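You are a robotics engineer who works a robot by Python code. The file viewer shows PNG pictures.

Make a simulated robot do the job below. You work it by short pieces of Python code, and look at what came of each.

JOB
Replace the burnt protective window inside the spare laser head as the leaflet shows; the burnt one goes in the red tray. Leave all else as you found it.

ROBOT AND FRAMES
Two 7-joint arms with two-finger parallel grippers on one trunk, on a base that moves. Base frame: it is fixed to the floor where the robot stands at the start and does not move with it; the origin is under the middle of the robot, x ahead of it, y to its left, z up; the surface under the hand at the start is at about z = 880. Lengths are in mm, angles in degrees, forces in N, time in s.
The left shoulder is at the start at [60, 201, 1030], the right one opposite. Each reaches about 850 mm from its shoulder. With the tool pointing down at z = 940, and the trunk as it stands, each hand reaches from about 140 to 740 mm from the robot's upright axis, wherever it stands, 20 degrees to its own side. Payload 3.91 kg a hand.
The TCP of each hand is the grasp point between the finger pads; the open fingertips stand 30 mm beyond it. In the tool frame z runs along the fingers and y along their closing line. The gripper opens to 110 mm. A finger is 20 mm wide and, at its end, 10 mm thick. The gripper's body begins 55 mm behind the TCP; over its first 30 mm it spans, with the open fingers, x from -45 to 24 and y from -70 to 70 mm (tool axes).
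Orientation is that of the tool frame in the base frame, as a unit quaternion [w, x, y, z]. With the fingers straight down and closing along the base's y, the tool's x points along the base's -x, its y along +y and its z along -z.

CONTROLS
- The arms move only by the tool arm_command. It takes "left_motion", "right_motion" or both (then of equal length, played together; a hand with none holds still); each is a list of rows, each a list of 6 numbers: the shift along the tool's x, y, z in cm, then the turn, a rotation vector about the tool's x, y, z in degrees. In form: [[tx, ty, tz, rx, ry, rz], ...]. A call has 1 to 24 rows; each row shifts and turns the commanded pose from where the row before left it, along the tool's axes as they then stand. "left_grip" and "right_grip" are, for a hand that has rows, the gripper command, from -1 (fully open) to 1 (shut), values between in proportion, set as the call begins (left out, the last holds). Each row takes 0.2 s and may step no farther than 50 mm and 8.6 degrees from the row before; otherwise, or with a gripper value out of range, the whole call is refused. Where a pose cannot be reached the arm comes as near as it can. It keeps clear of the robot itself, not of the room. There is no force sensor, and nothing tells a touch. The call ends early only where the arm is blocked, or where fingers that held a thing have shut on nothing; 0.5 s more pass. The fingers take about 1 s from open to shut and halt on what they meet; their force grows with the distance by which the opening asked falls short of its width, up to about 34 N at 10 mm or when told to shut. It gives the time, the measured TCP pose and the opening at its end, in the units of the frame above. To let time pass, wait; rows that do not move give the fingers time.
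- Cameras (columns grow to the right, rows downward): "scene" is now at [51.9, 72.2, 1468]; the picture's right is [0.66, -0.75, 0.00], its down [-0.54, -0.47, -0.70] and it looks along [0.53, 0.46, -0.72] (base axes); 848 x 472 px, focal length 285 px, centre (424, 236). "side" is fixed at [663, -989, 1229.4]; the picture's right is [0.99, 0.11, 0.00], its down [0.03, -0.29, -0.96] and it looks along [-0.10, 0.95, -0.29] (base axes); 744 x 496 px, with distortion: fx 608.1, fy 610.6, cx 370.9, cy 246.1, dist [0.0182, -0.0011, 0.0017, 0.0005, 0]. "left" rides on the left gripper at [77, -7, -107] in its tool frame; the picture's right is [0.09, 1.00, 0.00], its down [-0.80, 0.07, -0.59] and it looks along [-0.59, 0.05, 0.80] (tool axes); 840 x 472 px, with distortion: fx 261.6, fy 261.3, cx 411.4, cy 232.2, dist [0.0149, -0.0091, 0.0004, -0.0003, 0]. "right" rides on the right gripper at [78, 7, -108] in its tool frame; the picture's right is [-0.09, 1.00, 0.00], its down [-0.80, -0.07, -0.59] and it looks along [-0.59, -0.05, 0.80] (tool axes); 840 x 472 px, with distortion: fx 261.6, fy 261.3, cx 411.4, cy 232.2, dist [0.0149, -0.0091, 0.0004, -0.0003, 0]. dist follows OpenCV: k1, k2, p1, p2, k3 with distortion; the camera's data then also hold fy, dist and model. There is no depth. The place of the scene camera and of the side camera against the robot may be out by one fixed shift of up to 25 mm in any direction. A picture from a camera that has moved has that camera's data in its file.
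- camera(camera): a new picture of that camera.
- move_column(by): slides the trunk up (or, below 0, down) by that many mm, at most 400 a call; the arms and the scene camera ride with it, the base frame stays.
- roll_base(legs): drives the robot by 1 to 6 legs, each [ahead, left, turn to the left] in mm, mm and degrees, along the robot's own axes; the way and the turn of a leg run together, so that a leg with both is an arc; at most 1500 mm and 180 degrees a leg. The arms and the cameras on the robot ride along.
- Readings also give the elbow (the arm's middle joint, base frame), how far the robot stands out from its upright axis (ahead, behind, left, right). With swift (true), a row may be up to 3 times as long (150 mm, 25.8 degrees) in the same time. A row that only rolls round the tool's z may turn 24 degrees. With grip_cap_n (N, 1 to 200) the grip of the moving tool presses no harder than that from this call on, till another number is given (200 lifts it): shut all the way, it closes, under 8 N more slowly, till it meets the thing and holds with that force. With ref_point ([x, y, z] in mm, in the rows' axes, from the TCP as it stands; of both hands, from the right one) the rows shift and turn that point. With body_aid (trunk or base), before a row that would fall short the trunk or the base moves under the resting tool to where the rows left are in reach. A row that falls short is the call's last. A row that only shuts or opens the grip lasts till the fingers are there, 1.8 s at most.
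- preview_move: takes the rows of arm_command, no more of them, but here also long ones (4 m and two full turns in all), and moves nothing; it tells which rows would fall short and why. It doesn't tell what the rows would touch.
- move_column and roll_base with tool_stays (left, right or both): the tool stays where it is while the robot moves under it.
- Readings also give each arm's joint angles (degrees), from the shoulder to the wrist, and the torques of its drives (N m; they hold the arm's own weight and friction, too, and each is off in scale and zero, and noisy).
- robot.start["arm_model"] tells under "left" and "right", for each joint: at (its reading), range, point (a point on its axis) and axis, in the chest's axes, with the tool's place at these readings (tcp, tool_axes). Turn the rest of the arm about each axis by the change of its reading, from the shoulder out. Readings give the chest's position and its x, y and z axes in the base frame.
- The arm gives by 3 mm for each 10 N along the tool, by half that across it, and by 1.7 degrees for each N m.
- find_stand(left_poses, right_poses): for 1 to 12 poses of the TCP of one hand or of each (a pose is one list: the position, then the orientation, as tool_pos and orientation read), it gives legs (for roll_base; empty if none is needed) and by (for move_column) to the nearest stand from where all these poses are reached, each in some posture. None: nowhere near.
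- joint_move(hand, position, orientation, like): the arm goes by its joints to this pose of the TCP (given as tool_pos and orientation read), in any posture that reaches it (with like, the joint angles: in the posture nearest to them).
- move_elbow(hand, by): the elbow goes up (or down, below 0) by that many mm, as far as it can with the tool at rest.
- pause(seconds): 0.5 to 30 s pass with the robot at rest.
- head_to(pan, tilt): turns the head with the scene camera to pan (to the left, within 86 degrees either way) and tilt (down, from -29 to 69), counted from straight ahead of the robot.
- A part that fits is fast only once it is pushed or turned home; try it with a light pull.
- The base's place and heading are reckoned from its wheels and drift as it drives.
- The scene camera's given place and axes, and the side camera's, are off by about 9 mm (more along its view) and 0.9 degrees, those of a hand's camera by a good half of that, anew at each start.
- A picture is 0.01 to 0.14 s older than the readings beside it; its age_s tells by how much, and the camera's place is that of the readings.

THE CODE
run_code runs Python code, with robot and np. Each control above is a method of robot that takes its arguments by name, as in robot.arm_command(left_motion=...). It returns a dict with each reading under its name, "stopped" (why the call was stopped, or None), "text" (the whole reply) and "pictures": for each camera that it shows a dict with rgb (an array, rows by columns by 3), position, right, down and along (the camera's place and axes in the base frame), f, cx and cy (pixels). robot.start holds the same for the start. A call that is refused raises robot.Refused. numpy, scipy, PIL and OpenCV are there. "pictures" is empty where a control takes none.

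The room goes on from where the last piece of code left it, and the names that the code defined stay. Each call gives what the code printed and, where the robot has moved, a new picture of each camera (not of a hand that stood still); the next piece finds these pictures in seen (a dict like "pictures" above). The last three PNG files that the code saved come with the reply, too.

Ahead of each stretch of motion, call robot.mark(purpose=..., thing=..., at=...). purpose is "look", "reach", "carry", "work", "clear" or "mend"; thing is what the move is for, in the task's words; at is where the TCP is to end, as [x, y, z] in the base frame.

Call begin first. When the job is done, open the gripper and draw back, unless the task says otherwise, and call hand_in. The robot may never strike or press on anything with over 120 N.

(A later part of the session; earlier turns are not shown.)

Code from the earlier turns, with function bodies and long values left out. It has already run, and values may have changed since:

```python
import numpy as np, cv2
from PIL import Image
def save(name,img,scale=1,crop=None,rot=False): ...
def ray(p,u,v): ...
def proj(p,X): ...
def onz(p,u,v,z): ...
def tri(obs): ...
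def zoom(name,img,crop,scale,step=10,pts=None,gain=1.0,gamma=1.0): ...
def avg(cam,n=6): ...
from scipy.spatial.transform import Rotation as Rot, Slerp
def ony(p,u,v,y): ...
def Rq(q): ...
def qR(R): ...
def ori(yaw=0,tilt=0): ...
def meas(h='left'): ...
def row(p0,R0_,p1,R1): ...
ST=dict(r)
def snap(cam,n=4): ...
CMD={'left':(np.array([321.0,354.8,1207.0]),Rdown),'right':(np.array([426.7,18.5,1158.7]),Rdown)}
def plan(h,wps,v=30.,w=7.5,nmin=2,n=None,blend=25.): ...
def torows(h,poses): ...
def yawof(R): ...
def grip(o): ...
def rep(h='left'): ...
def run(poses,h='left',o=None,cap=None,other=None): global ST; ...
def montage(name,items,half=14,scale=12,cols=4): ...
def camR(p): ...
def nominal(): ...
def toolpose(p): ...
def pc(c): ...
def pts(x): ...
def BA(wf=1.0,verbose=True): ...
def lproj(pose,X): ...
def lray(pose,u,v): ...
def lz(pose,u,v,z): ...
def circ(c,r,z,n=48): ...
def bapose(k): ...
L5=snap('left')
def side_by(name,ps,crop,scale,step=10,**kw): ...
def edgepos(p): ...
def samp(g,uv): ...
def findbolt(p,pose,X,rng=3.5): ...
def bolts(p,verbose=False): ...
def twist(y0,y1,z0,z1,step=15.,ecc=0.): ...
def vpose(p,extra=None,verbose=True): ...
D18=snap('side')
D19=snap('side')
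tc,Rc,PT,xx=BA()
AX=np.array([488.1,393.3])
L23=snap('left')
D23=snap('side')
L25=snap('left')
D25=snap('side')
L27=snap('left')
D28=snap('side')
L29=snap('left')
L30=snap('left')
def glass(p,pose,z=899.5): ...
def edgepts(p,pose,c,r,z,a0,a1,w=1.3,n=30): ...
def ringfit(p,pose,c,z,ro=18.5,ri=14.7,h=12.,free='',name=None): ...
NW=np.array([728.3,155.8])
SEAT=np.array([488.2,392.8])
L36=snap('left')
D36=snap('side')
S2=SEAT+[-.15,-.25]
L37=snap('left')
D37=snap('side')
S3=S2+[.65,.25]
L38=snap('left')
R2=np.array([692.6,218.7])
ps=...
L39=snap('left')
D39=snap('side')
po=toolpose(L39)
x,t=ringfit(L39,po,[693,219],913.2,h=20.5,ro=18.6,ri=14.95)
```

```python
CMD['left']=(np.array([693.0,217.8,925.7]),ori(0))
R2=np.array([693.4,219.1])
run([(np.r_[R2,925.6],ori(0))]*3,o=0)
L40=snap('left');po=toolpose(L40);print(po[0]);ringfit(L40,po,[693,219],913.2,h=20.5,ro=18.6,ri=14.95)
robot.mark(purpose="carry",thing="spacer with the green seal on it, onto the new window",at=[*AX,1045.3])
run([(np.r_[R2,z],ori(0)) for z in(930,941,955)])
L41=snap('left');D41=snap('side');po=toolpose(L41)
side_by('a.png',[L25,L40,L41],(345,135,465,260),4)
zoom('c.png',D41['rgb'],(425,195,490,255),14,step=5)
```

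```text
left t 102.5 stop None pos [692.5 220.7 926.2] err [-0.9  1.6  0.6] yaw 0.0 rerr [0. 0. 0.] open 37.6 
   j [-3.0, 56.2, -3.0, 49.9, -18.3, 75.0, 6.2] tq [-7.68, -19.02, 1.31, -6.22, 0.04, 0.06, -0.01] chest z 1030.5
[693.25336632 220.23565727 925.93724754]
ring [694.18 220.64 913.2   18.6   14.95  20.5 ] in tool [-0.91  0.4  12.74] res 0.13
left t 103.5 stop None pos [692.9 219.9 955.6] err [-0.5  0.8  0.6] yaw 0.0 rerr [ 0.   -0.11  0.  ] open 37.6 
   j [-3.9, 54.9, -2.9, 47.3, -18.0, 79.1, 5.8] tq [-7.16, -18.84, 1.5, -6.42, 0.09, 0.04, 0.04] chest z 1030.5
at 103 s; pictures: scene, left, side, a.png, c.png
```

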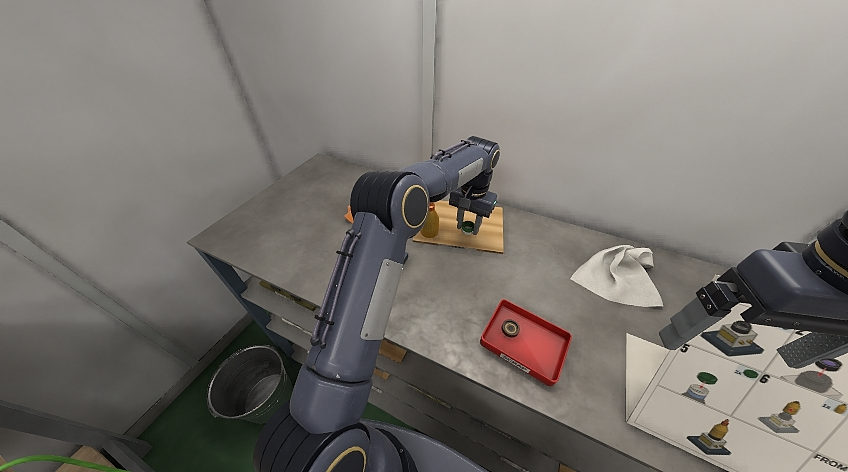

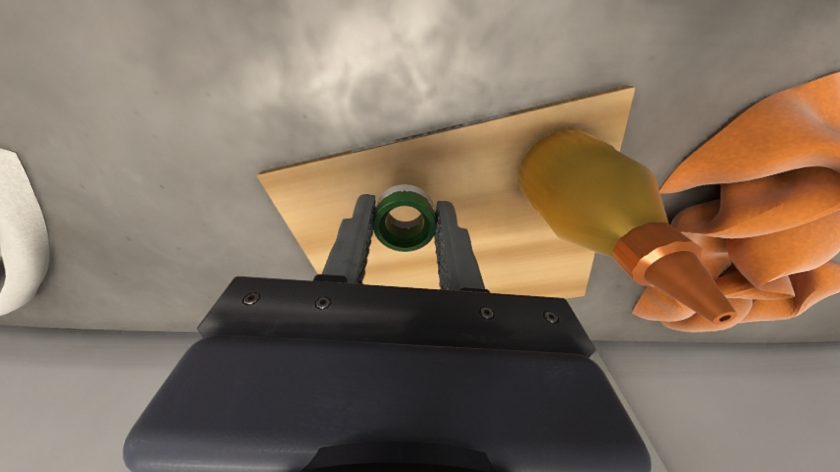

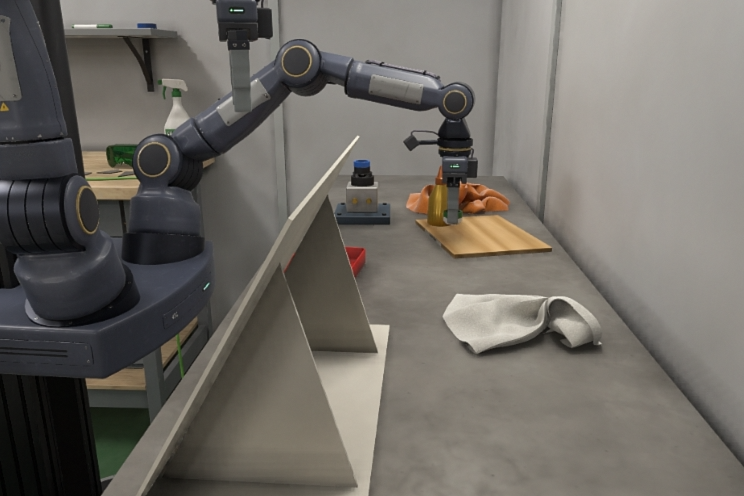

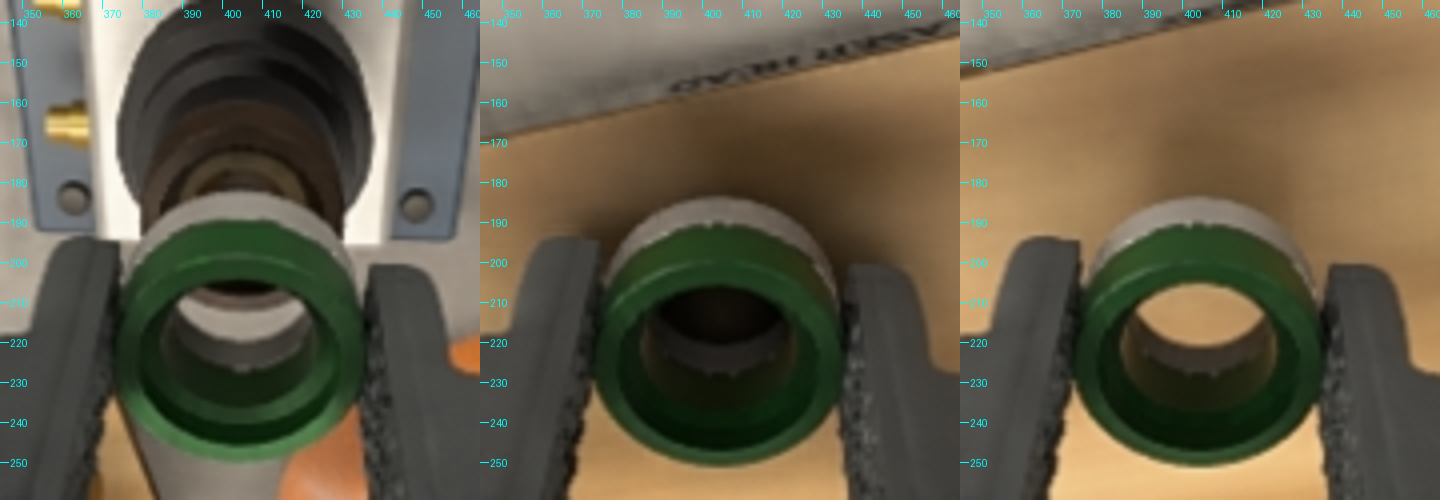

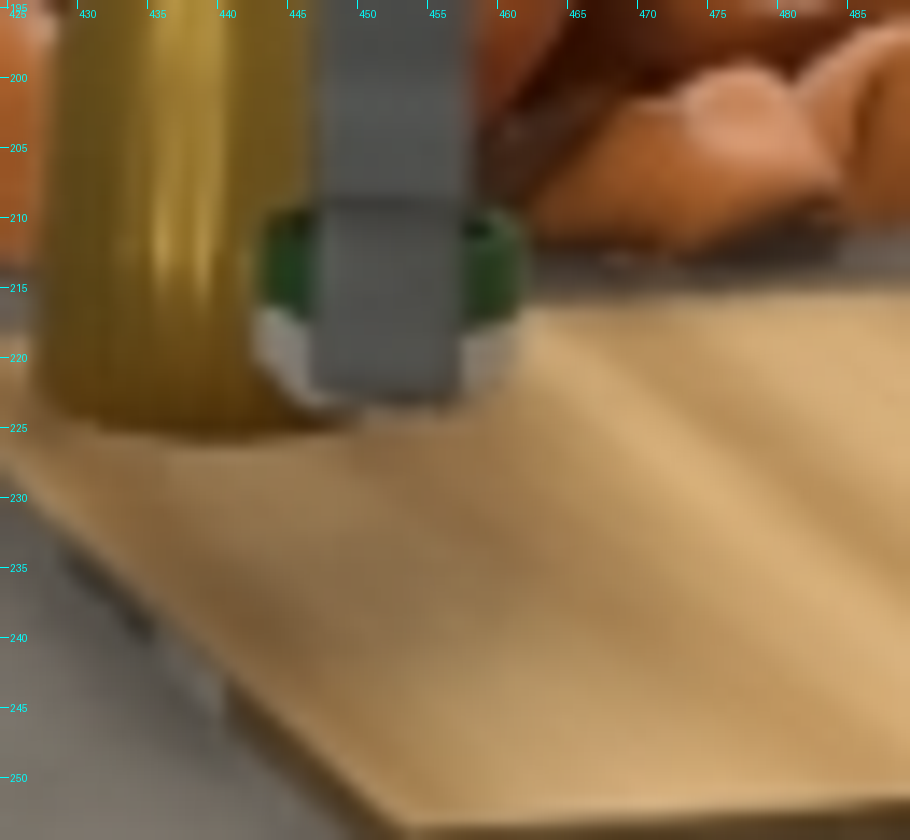

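```python
CMD['left']=(CMD['left'][0]+[0,.8,.3],ori(0))
S4=np.array([486.7,392.8])
ps=plan('left',[([685,221,1015],ori(0)),([555,322,1082],ori(0)),([*S4,1084],ori(0)),([*S4,1058],ori(0))],v=28,blend=40)+[(np.r_[S4,z],ori(0)) for z in(1055.5,1054)]
run(ps)
L42=snap('left');D42=snap('side');
def bolts(p,verbose=False):
    pose=toolpose(p);o={}
    for n in('nr','nl','fr','fl'):
        uv=lproj(pose,PT[n])[0]
        if not(8<uv[0]<832 and 8<uv[1]<280): continue
        uv,s,fr,d=findbolt(p,pose,PT[n])
        if verbose: print(n,uv.round(1),round(s,2),fr,d.round(1))
        if (fr>.9 or (fr>.75 and uv[1]<150)) and s>.18:o[n]=tuple(uv)
    return o
ringfit(L38,vpose(L38),AX,1012.2,ri=14.9)
po=vpose(L42);ringfit(L42,po,po[0][:2]+[.9,.4],po[0][2]-12.7,h=20.5,ro=18.6,ri=14.95)
zoom('a.png',L42['rgb'],(345,125,465,260),7,gamma=.7)
zoom('c.png',D42['rgb'],(340,135,385,190),14,step=5)
```

```text
left t 107.3 stop None pos [ 487.   394.6 1053.5] err [ 0.3  1.8 -0.5] yaw 0.0 rerr [0. 0. 0.] open 37.6 
   j [10.4, 13.9, -5.9, 84.9, -18.4, 76.1, -12.5] tq [-4.07, -11.88, 2.09, -5.87, 0.04, -0.01, 0.07] chest z 1029.9
vpose [ 488.13  392.9  1033.57] from [ 488.02  393.16 1033.78] ['nr', 'nl']
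ring [ 487.11  393.17 1012.2    18.5    14.9    12.  ] in tool [ 0.97  0.2  21.38] res 0.29
vpose [ 487.48  394.2  1053.27] from [ 487.04  394.39 1053.19] ['nr', 'nl', 'fl']
ring [ 488.28  394.6  1040.57   18.6    14.95   20.5 ] in tool [-0.8   0.41 12.7 ] res 0.11
at 107 s; pictures: scene, left, side, a.png, c.png
```

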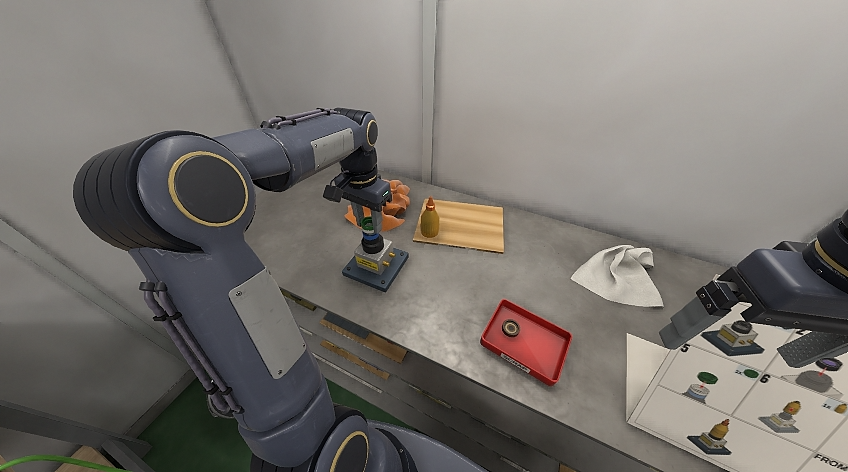

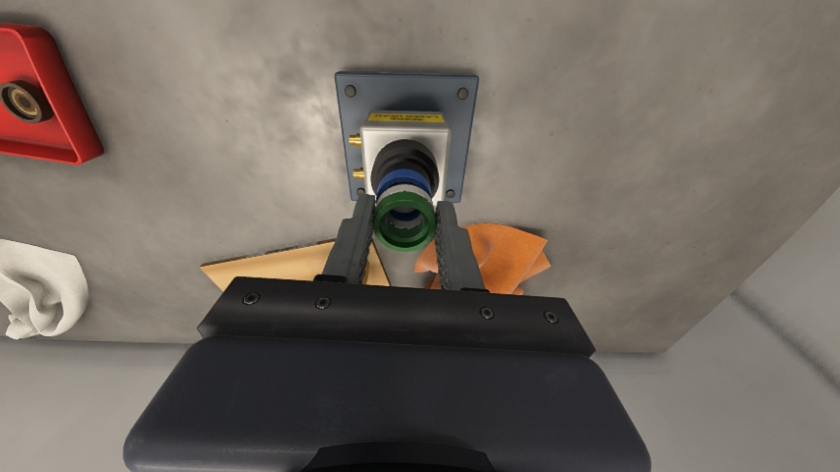

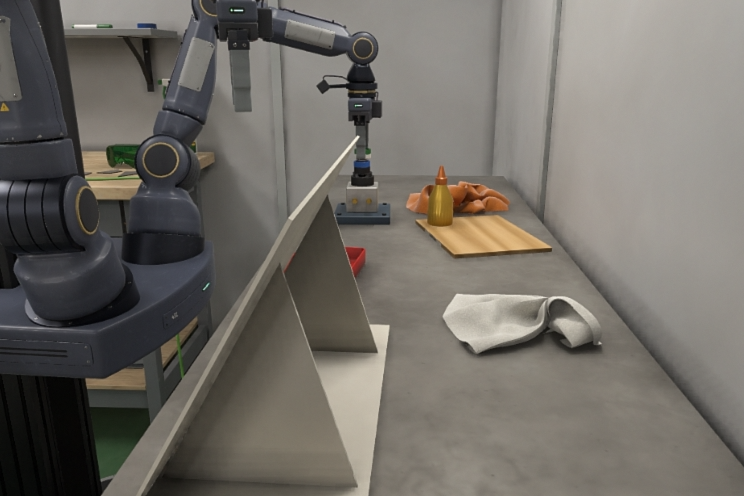

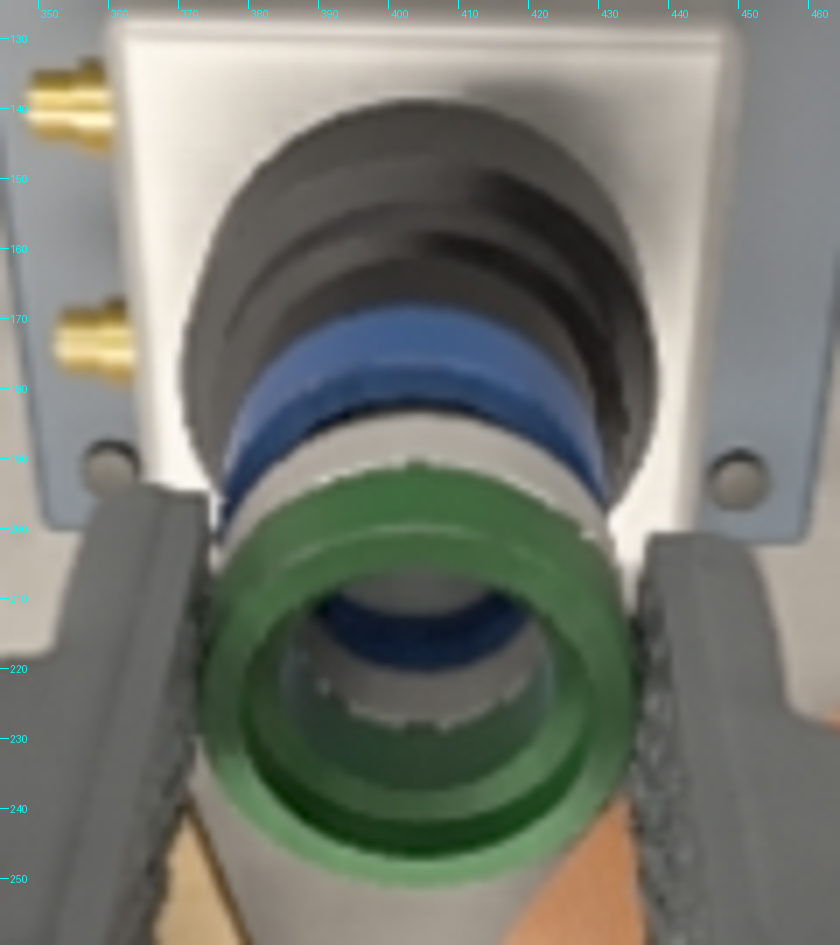

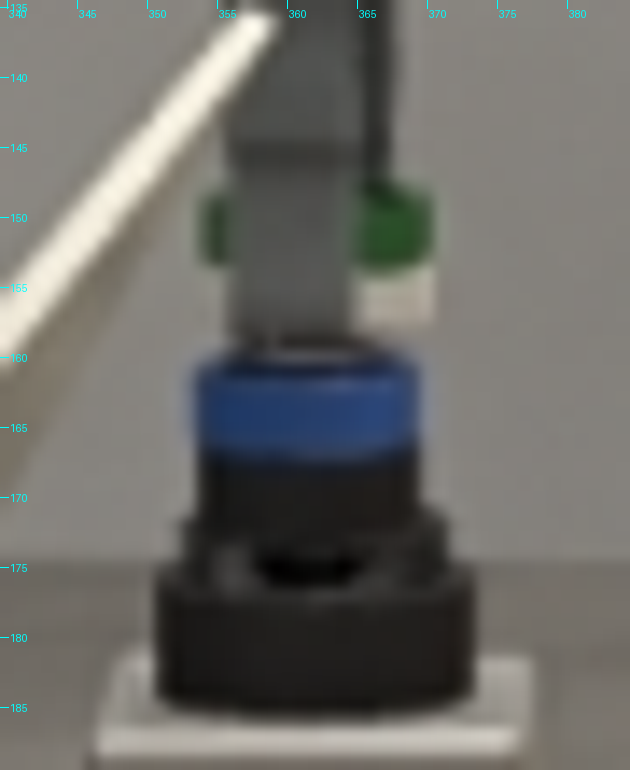

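```python
CMD['left']=(np.array([487.5,393.9,1053.4]),ori(0))
S5=np.array([486.6,392.8])
run([(np.r_[S5,z],ori(0)) for z in(1052.3,1050.8,1048.8,1046.5,1044.5)])
L43=snap('left');D43=snap('side')
po=vpose(L43);ringfit(L43,po,po[0][:2]+[.9,.4],po[0][2]-12.7,h=20.5,ro=18.6,ri=14.95)
side_by('a.png',[L23,L43],(345,125,465,260),6,gamma=.7)
side_by('c.png',[D23,D43],(340,135,385,190),14,step=5)
```

```text
left t 108.5 stop None pos [ 484.7  391.4 1046.1] err [-1.9 -1.4  1.6] yaw 0.0 rerr [0.11 0.   0.  ] open 37.6 
   j [10.5, 14.0, -6.0, 86.2, -18.5, 74.7, -12.2] tq [-2.89, -10.73, 1.46, -5.25, 0.05, -0.02, -0.01] chest z 1030.0
vpose [ 485.83  392.24 1045.6 ] from [ 485.86  391.88 1045.69] ['nr', 'nl']
ring [ 486.65  392.63 1032.9    18.6    14.95   20.5 ] in tool [-0.81  0.38 12.7 ] res 0.12
at 109 s; pictures: scene, left, side, a.png, c.png
```

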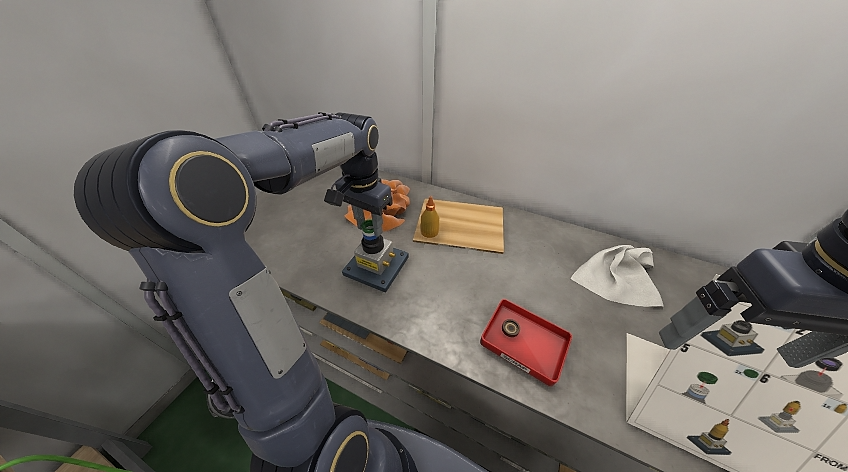

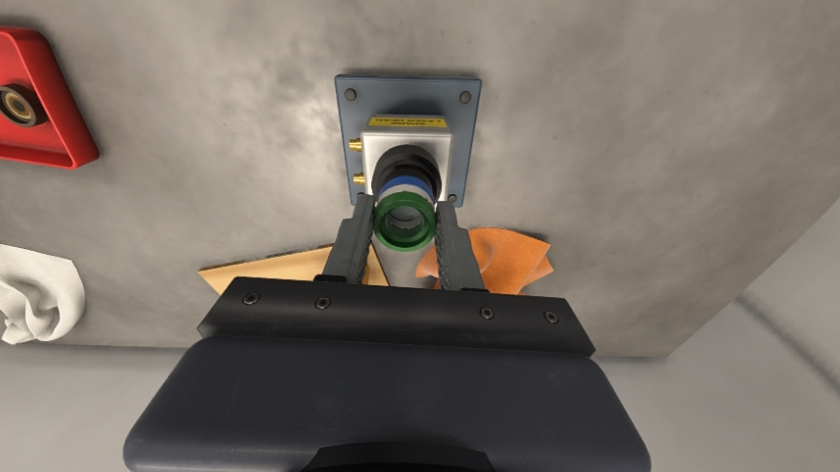

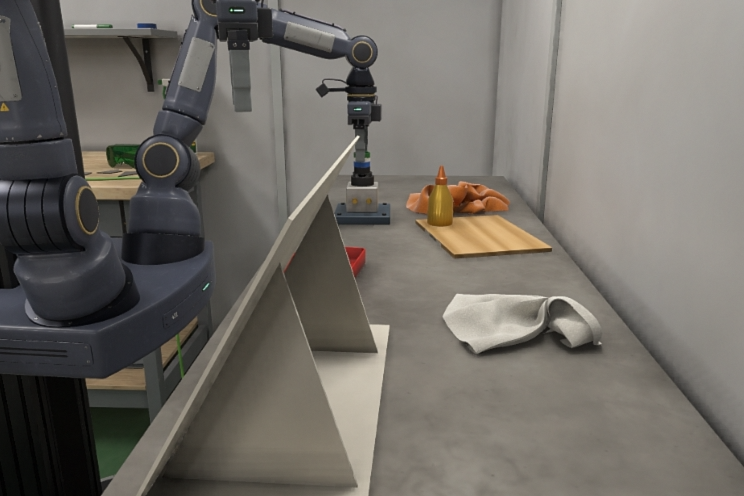

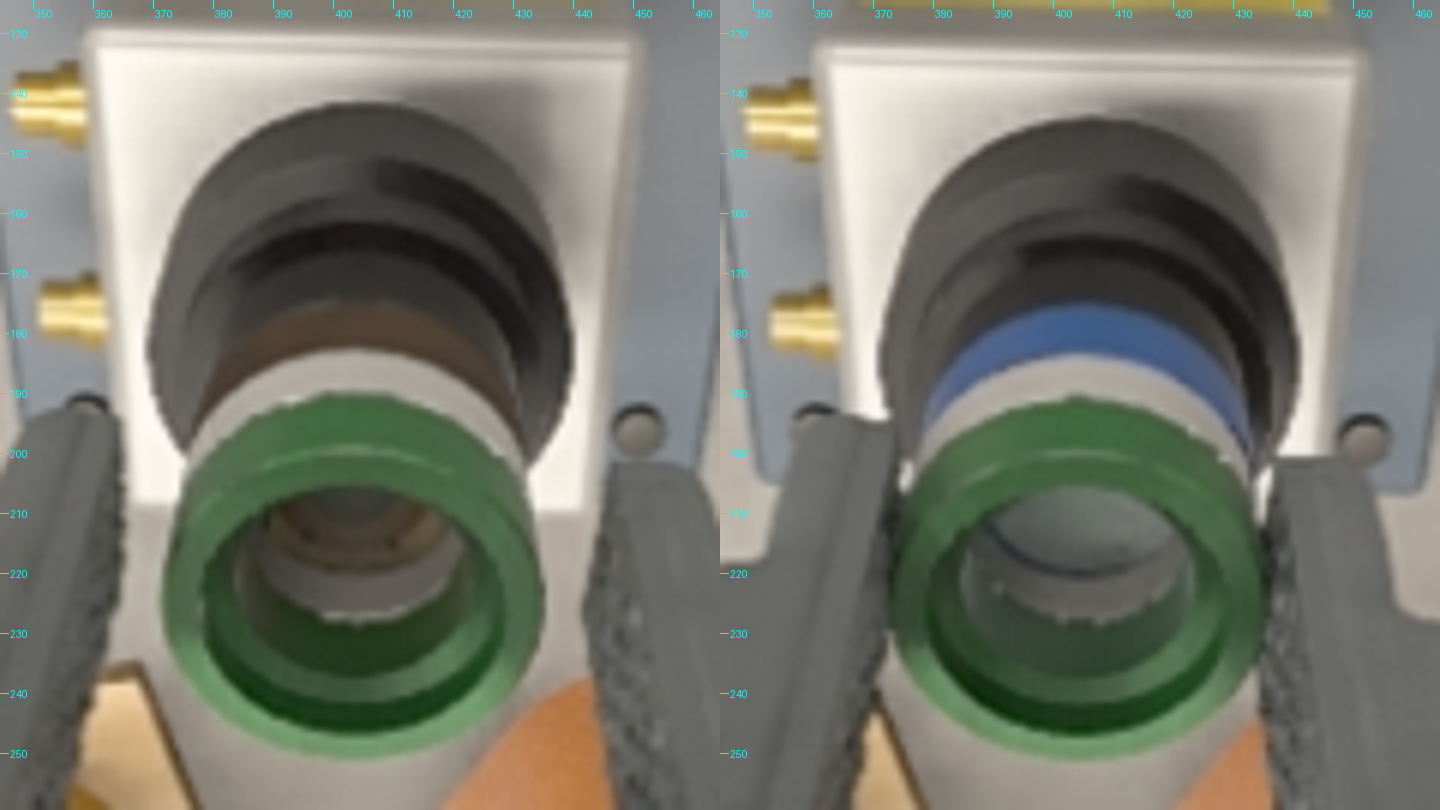

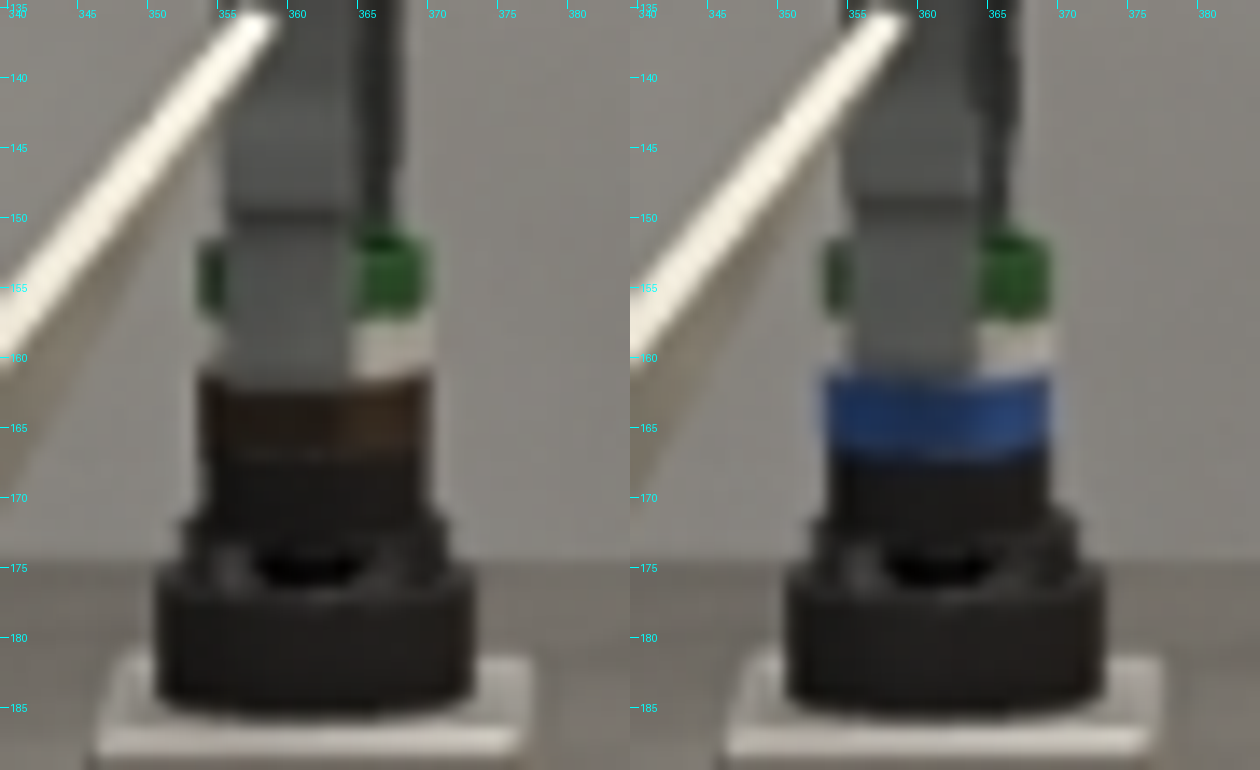

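```python
S6=S5+[1.1,.9]
run([(np.r_[S5+[.6,.5],1045.1],ori(0)),(np.r_[S6,1045.2],ori(0))])
L44=snap('left')
po=vpose(L44);x,t=ringfit(L44,po,po[0][:2]+[.9,.4],po[0][2]-12.7,h=20.5,ro=18.6,ri=14.95)
if np.linalg.norm(x[:2]-[487.7,393.5])<.8 and x[2]<1033.6:
    robot.mark(purpose="clear",thing="spacer with the green seal on it",at=[*S6,1085])
    run([(np.r_[S6,1045.2],ori(0))],o=72)
    L45=snap('left');po=vpose(L45);ringfit(L45,po,AX,1033,h=20.5,ro=18.6,ri=14.95)
    C2_=np.array([669.3,328.4])
    robot.mark(purpose="reach",thing="cone with nozzle",at=[*C2_,964])
    ps=plan('left',[([*S6,1092],ori(0)),([*C2_,1082],ori(0)),([*C2_,975],ori(0))],v=28,blend=35)+[(np.r_[C2_,z],ori(0)) for z in(969,966)]
    print(len(ps))
```

```text
left t 109.1 stop None pos [ 485.9  393.  1045.3] err [-1.8 -0.7  0.1] yaw 0.0 rerr [0.11 0.   0.  ] open 37.6 
   j [10.6, 14.2, -6.1, 85.9, -18.5, 74.8, -12.3] tq [-3.54, -9.71, 1.7, -5.68, 0.09, -0.18, 0.0] chest z 1030.0
vpose [ 486.47  392.76 1044.81] from [ 486.41  393.25 1044.68] ['nr', 'nl']
ring [ 487.28  393.16 1032.11   18.6    14.95   20.5 ] in tool [-0.82  0.38 12.7 ] res 0.13
left t 110.5 stop None pos [ 485.7  392.4 1043.9] err [-2.  -1.3 -1.3] yaw 0.0 rerr [0.   0.11 0.  ] open 71.7 
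   j [10.6, 14.3, -6.1, 86.0, -18.5, 74.8, -12.3] tq [-3.97, -11.29, 2.08, -6.11, 0.08, 0.03, 0.04] chest z 1029.9
vpose [ 486.94  393.28 1044.2 ] from [ 486.55  393.26 1044.04] ['nr', 'nl', 'fr']
ring [ 487.17  393.42 1033.     18.6    14.95   20.5 ] in tool [-0.24  0.14 11.2 ] res 0.11
16
at 111 s; pictures: scene, left, side
```

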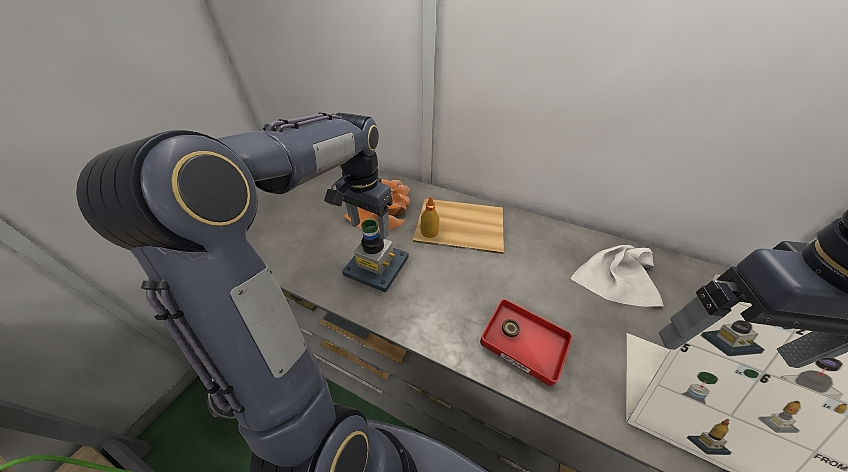

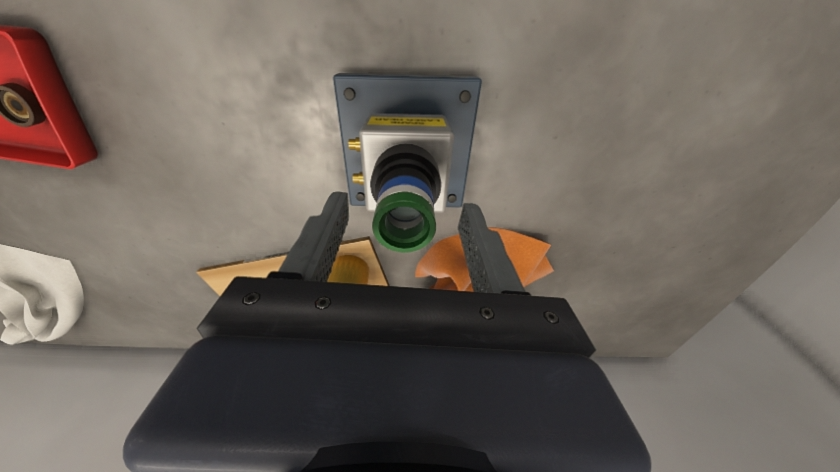

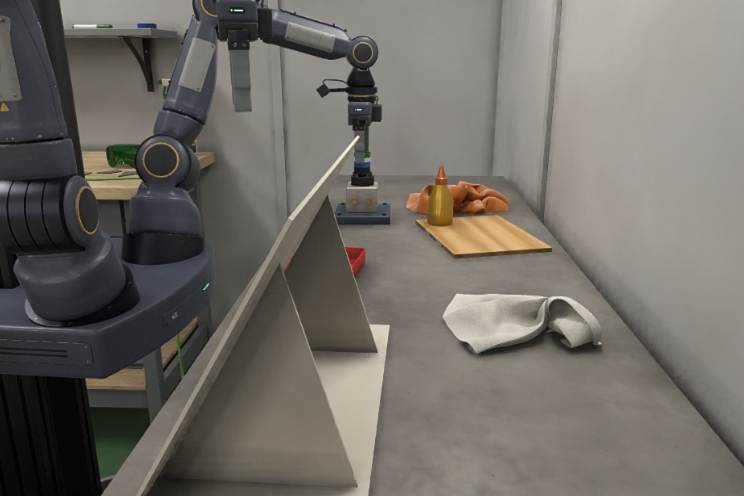

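```python
CMD['left']=(np.array([486.7,393.2,1044.2]),ori(0))
ps=plan('left',[([486.7,393.2,1095],ori(0)),([*C2_,1085],ori(52)),([*C2_,978],ori(60))],v=28,blend=35)+[(np.r_[C2_,z],ori(60)) for z in(971,967.5,966.5)]
t=robot.preview_move(left_motion=torows('left',ps))['text'];print(len(ps),t)
run(ps,cap=200)
L46=snap('left');D46=snap('side');R46=snap('right');print(toolpose(L46)[0])
def conepts(po,c,zb): return np.vstack([lproj(po,circ(c,r,zb+z)) for r,z in[(27,0),(26.6,57.7),(12.8,90.8),(12.8,103.8)]])
t=[]
for p,po,c,zb in[(L5,bapose('5'),AX,978.2),(L46,toolpose(L46),C2_,887.7)]:
    zoom('/tmp/t.bmp',p['rgb'],(345,130,465,295),6,pts=conepts(po,c,zb));t.append(np.array(Image.open('/tmp/t.bmp')))
Image.fromarray(np.hstack(t)).save('a.png')
side_by('c.png',[D19,D46],(340,140,385,190),14,step=5)
```

```text
17 every row is in reach
left t 114.2 stop None pos [669.5 327.7 967. ] err [ 0.2 -0.7  0.5] yaw 59.8 rerr [ 0.3   0.17 -0.16] open 71.7 
   j [1.7, 49.0, -12.4, 50.0, -10.9, 78.5, 52.1] tq [-6.66, -18.28, 0.93, -6.25, 0.1, -0.04, 0.03] chest z 1029.8
[669.9441652  327.71128812 967.00369726]
at 114 s; pictures: scene, left, side, a.png, c.png
```

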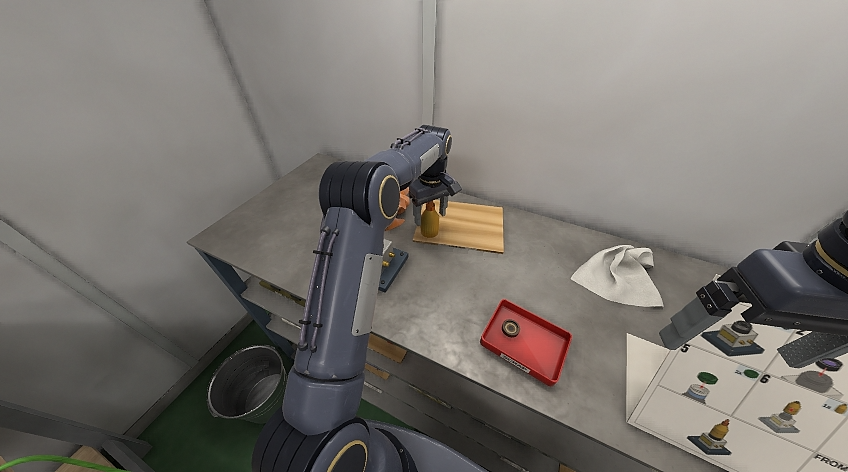

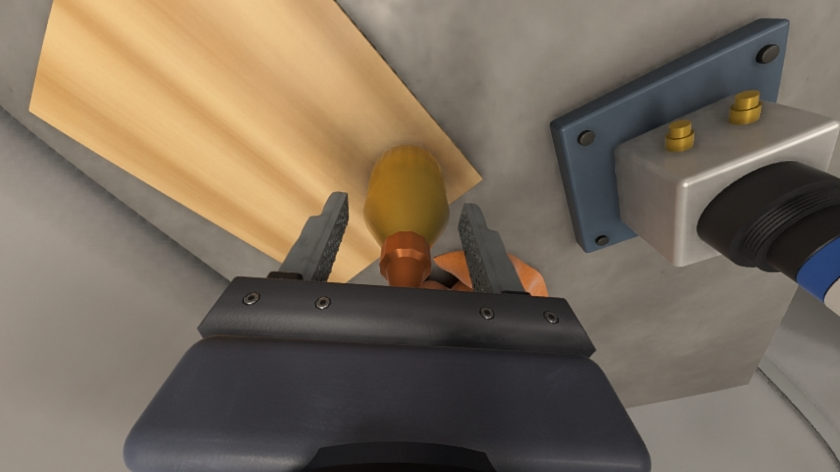

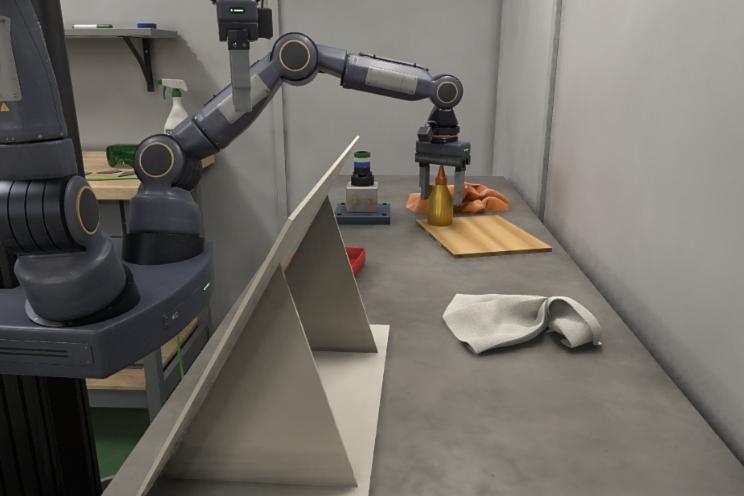

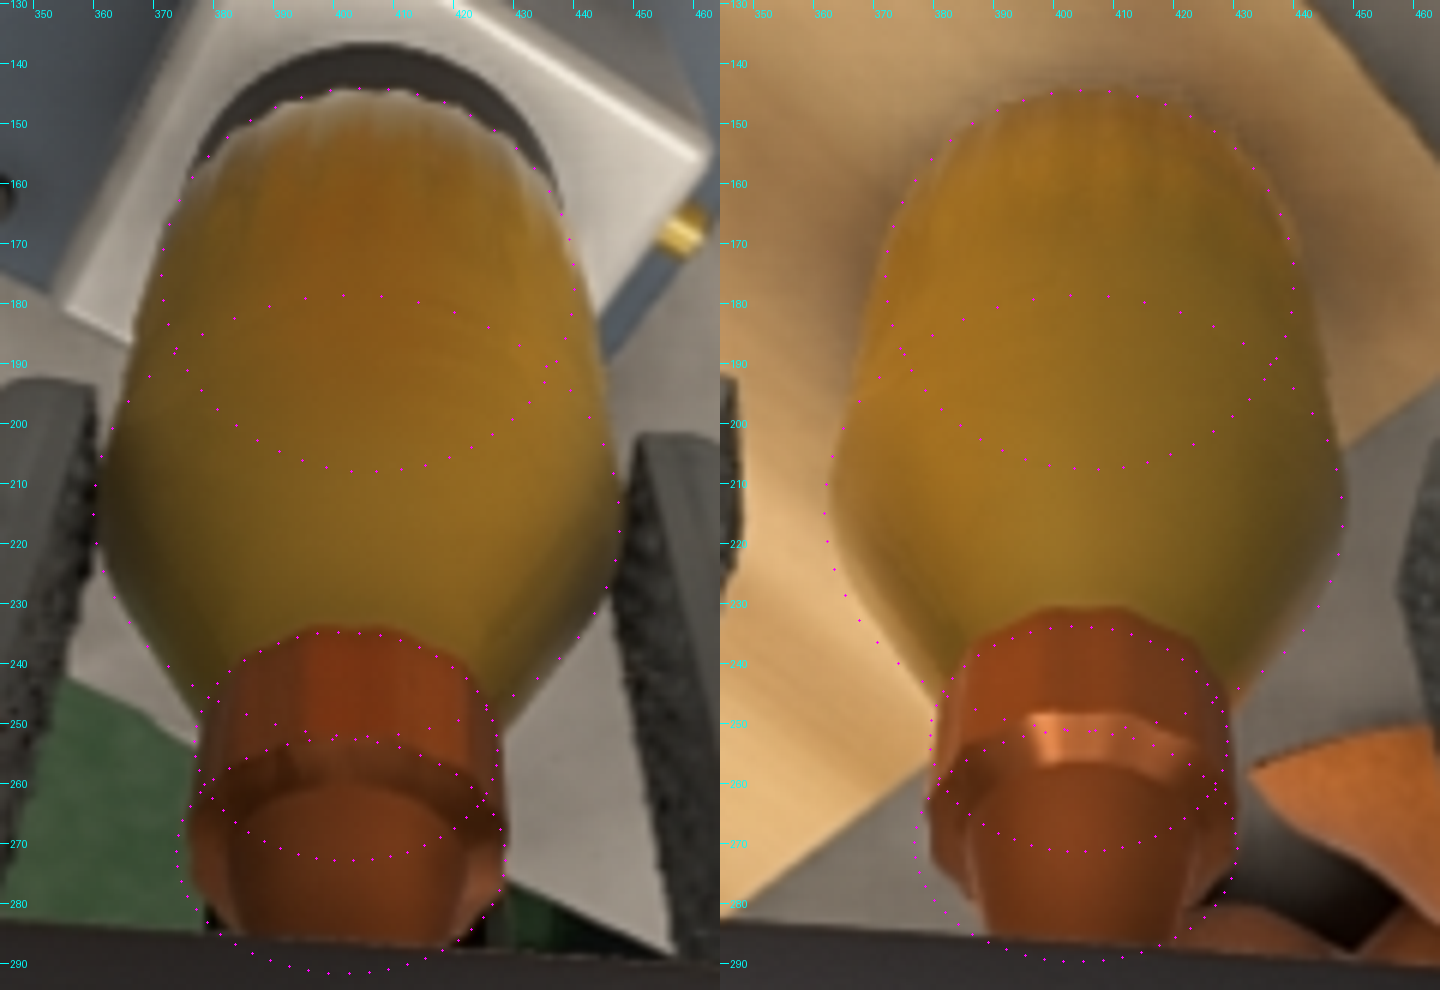

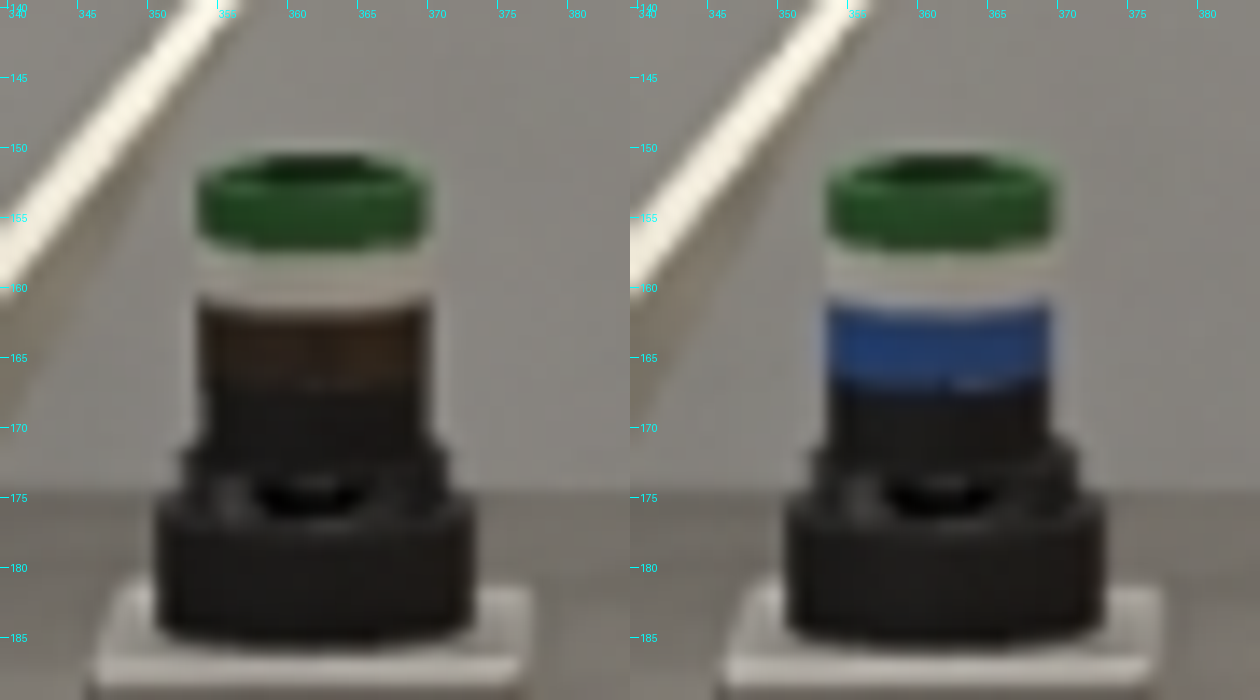

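```python
CMD['left']=(np.array([669.8,327.8,967.0]),Rot.from_rotvec([.15,.1,-.1],degrees=True)*ori(60))
G=np.array([668.9,328.0])
run([(np.r_[G,964.4],ori(60))]*3,o=0)
L47=snap('left');print(toolpose(L47)[0])
robot.mark(purpose="carry",thing="cone with nozzle, onto the laser head",at=[*AX,1060])
if 53<ST['left_opening']<57:
    ps=plan('left',[([*G,1065],ori(60)),([590,356,1132],ori(60)),([*AX,1135],ori(60)),([*AX,1119],ori(60))],v=28,blend=40)+[(np.r_[AX,z],ori(60)) for z in(1117,1116)]
    t=robot.preview_move(left_motion=torows('left',ps))['text'];print(len(ps),t)
    run(ps)
    L48=snap('left');D48=snap('side');R48=snap('right');po=vpose(L48);print((po[1]*ori(60).inv()).as_rotvec(degrees=True))
    t=[]
    for p,pq,c,zb in[(L5,bapose('5'),AX,978.2),(L48,po,po[0][:2],po[0][2]-77)]:
        zoom('/tmp/t.bmp',p['rgb'],(345,110,465,295),6,pts=conepts(pq,c,zb));t.append(np.array(Image.open('/tmp/t.bmp')))
    Image.fromarray(np.hstack(t)).save('a.png')
    side_by('c.png',[D18,D48],(335,75,390,190),10,step=5)
```

```text
left t 115.4 stop None pos [668.5 329.6 964.5] err [-0.4  1.6  0.1] yaw 60.3 rerr [-0.06  0.1   0.26] open 55.3 
   j [1.9, 48.8, -12.4, 50.7, -10.7, 77.8, 52.3] tq [-7.07, -18.92, 0.84, -6.09, 0.09, -0.06, 0.1] chest z 1029.8
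[668.26591435 329.25589088 964.4242741 ]
16 every row is in reach
left t 118.9 stop None pos [ 485.4  393.3 1115.9] err [-2.7  0.  -0.1] yaw 60.3 rerr [ 0.06 -0.1   0.26] open 55.3 
   j [-0.7, 12.5, -16.2, 76.0, -15.9, 86.5, 45.4] tq [-3.88, -10.28, 1.86, -7.23, 0.18, -0.03, 0.01] chest z 1029.8
vpose [ 486.57  393.71 1116.51] from [ 486.04  393.54 1115.98] ['nr', 'nl', 'fr']
[ 0.10421649 -0.16120932  0.25953618]
at 119 s; pictures: scene, left, side, a.png, c.png
```

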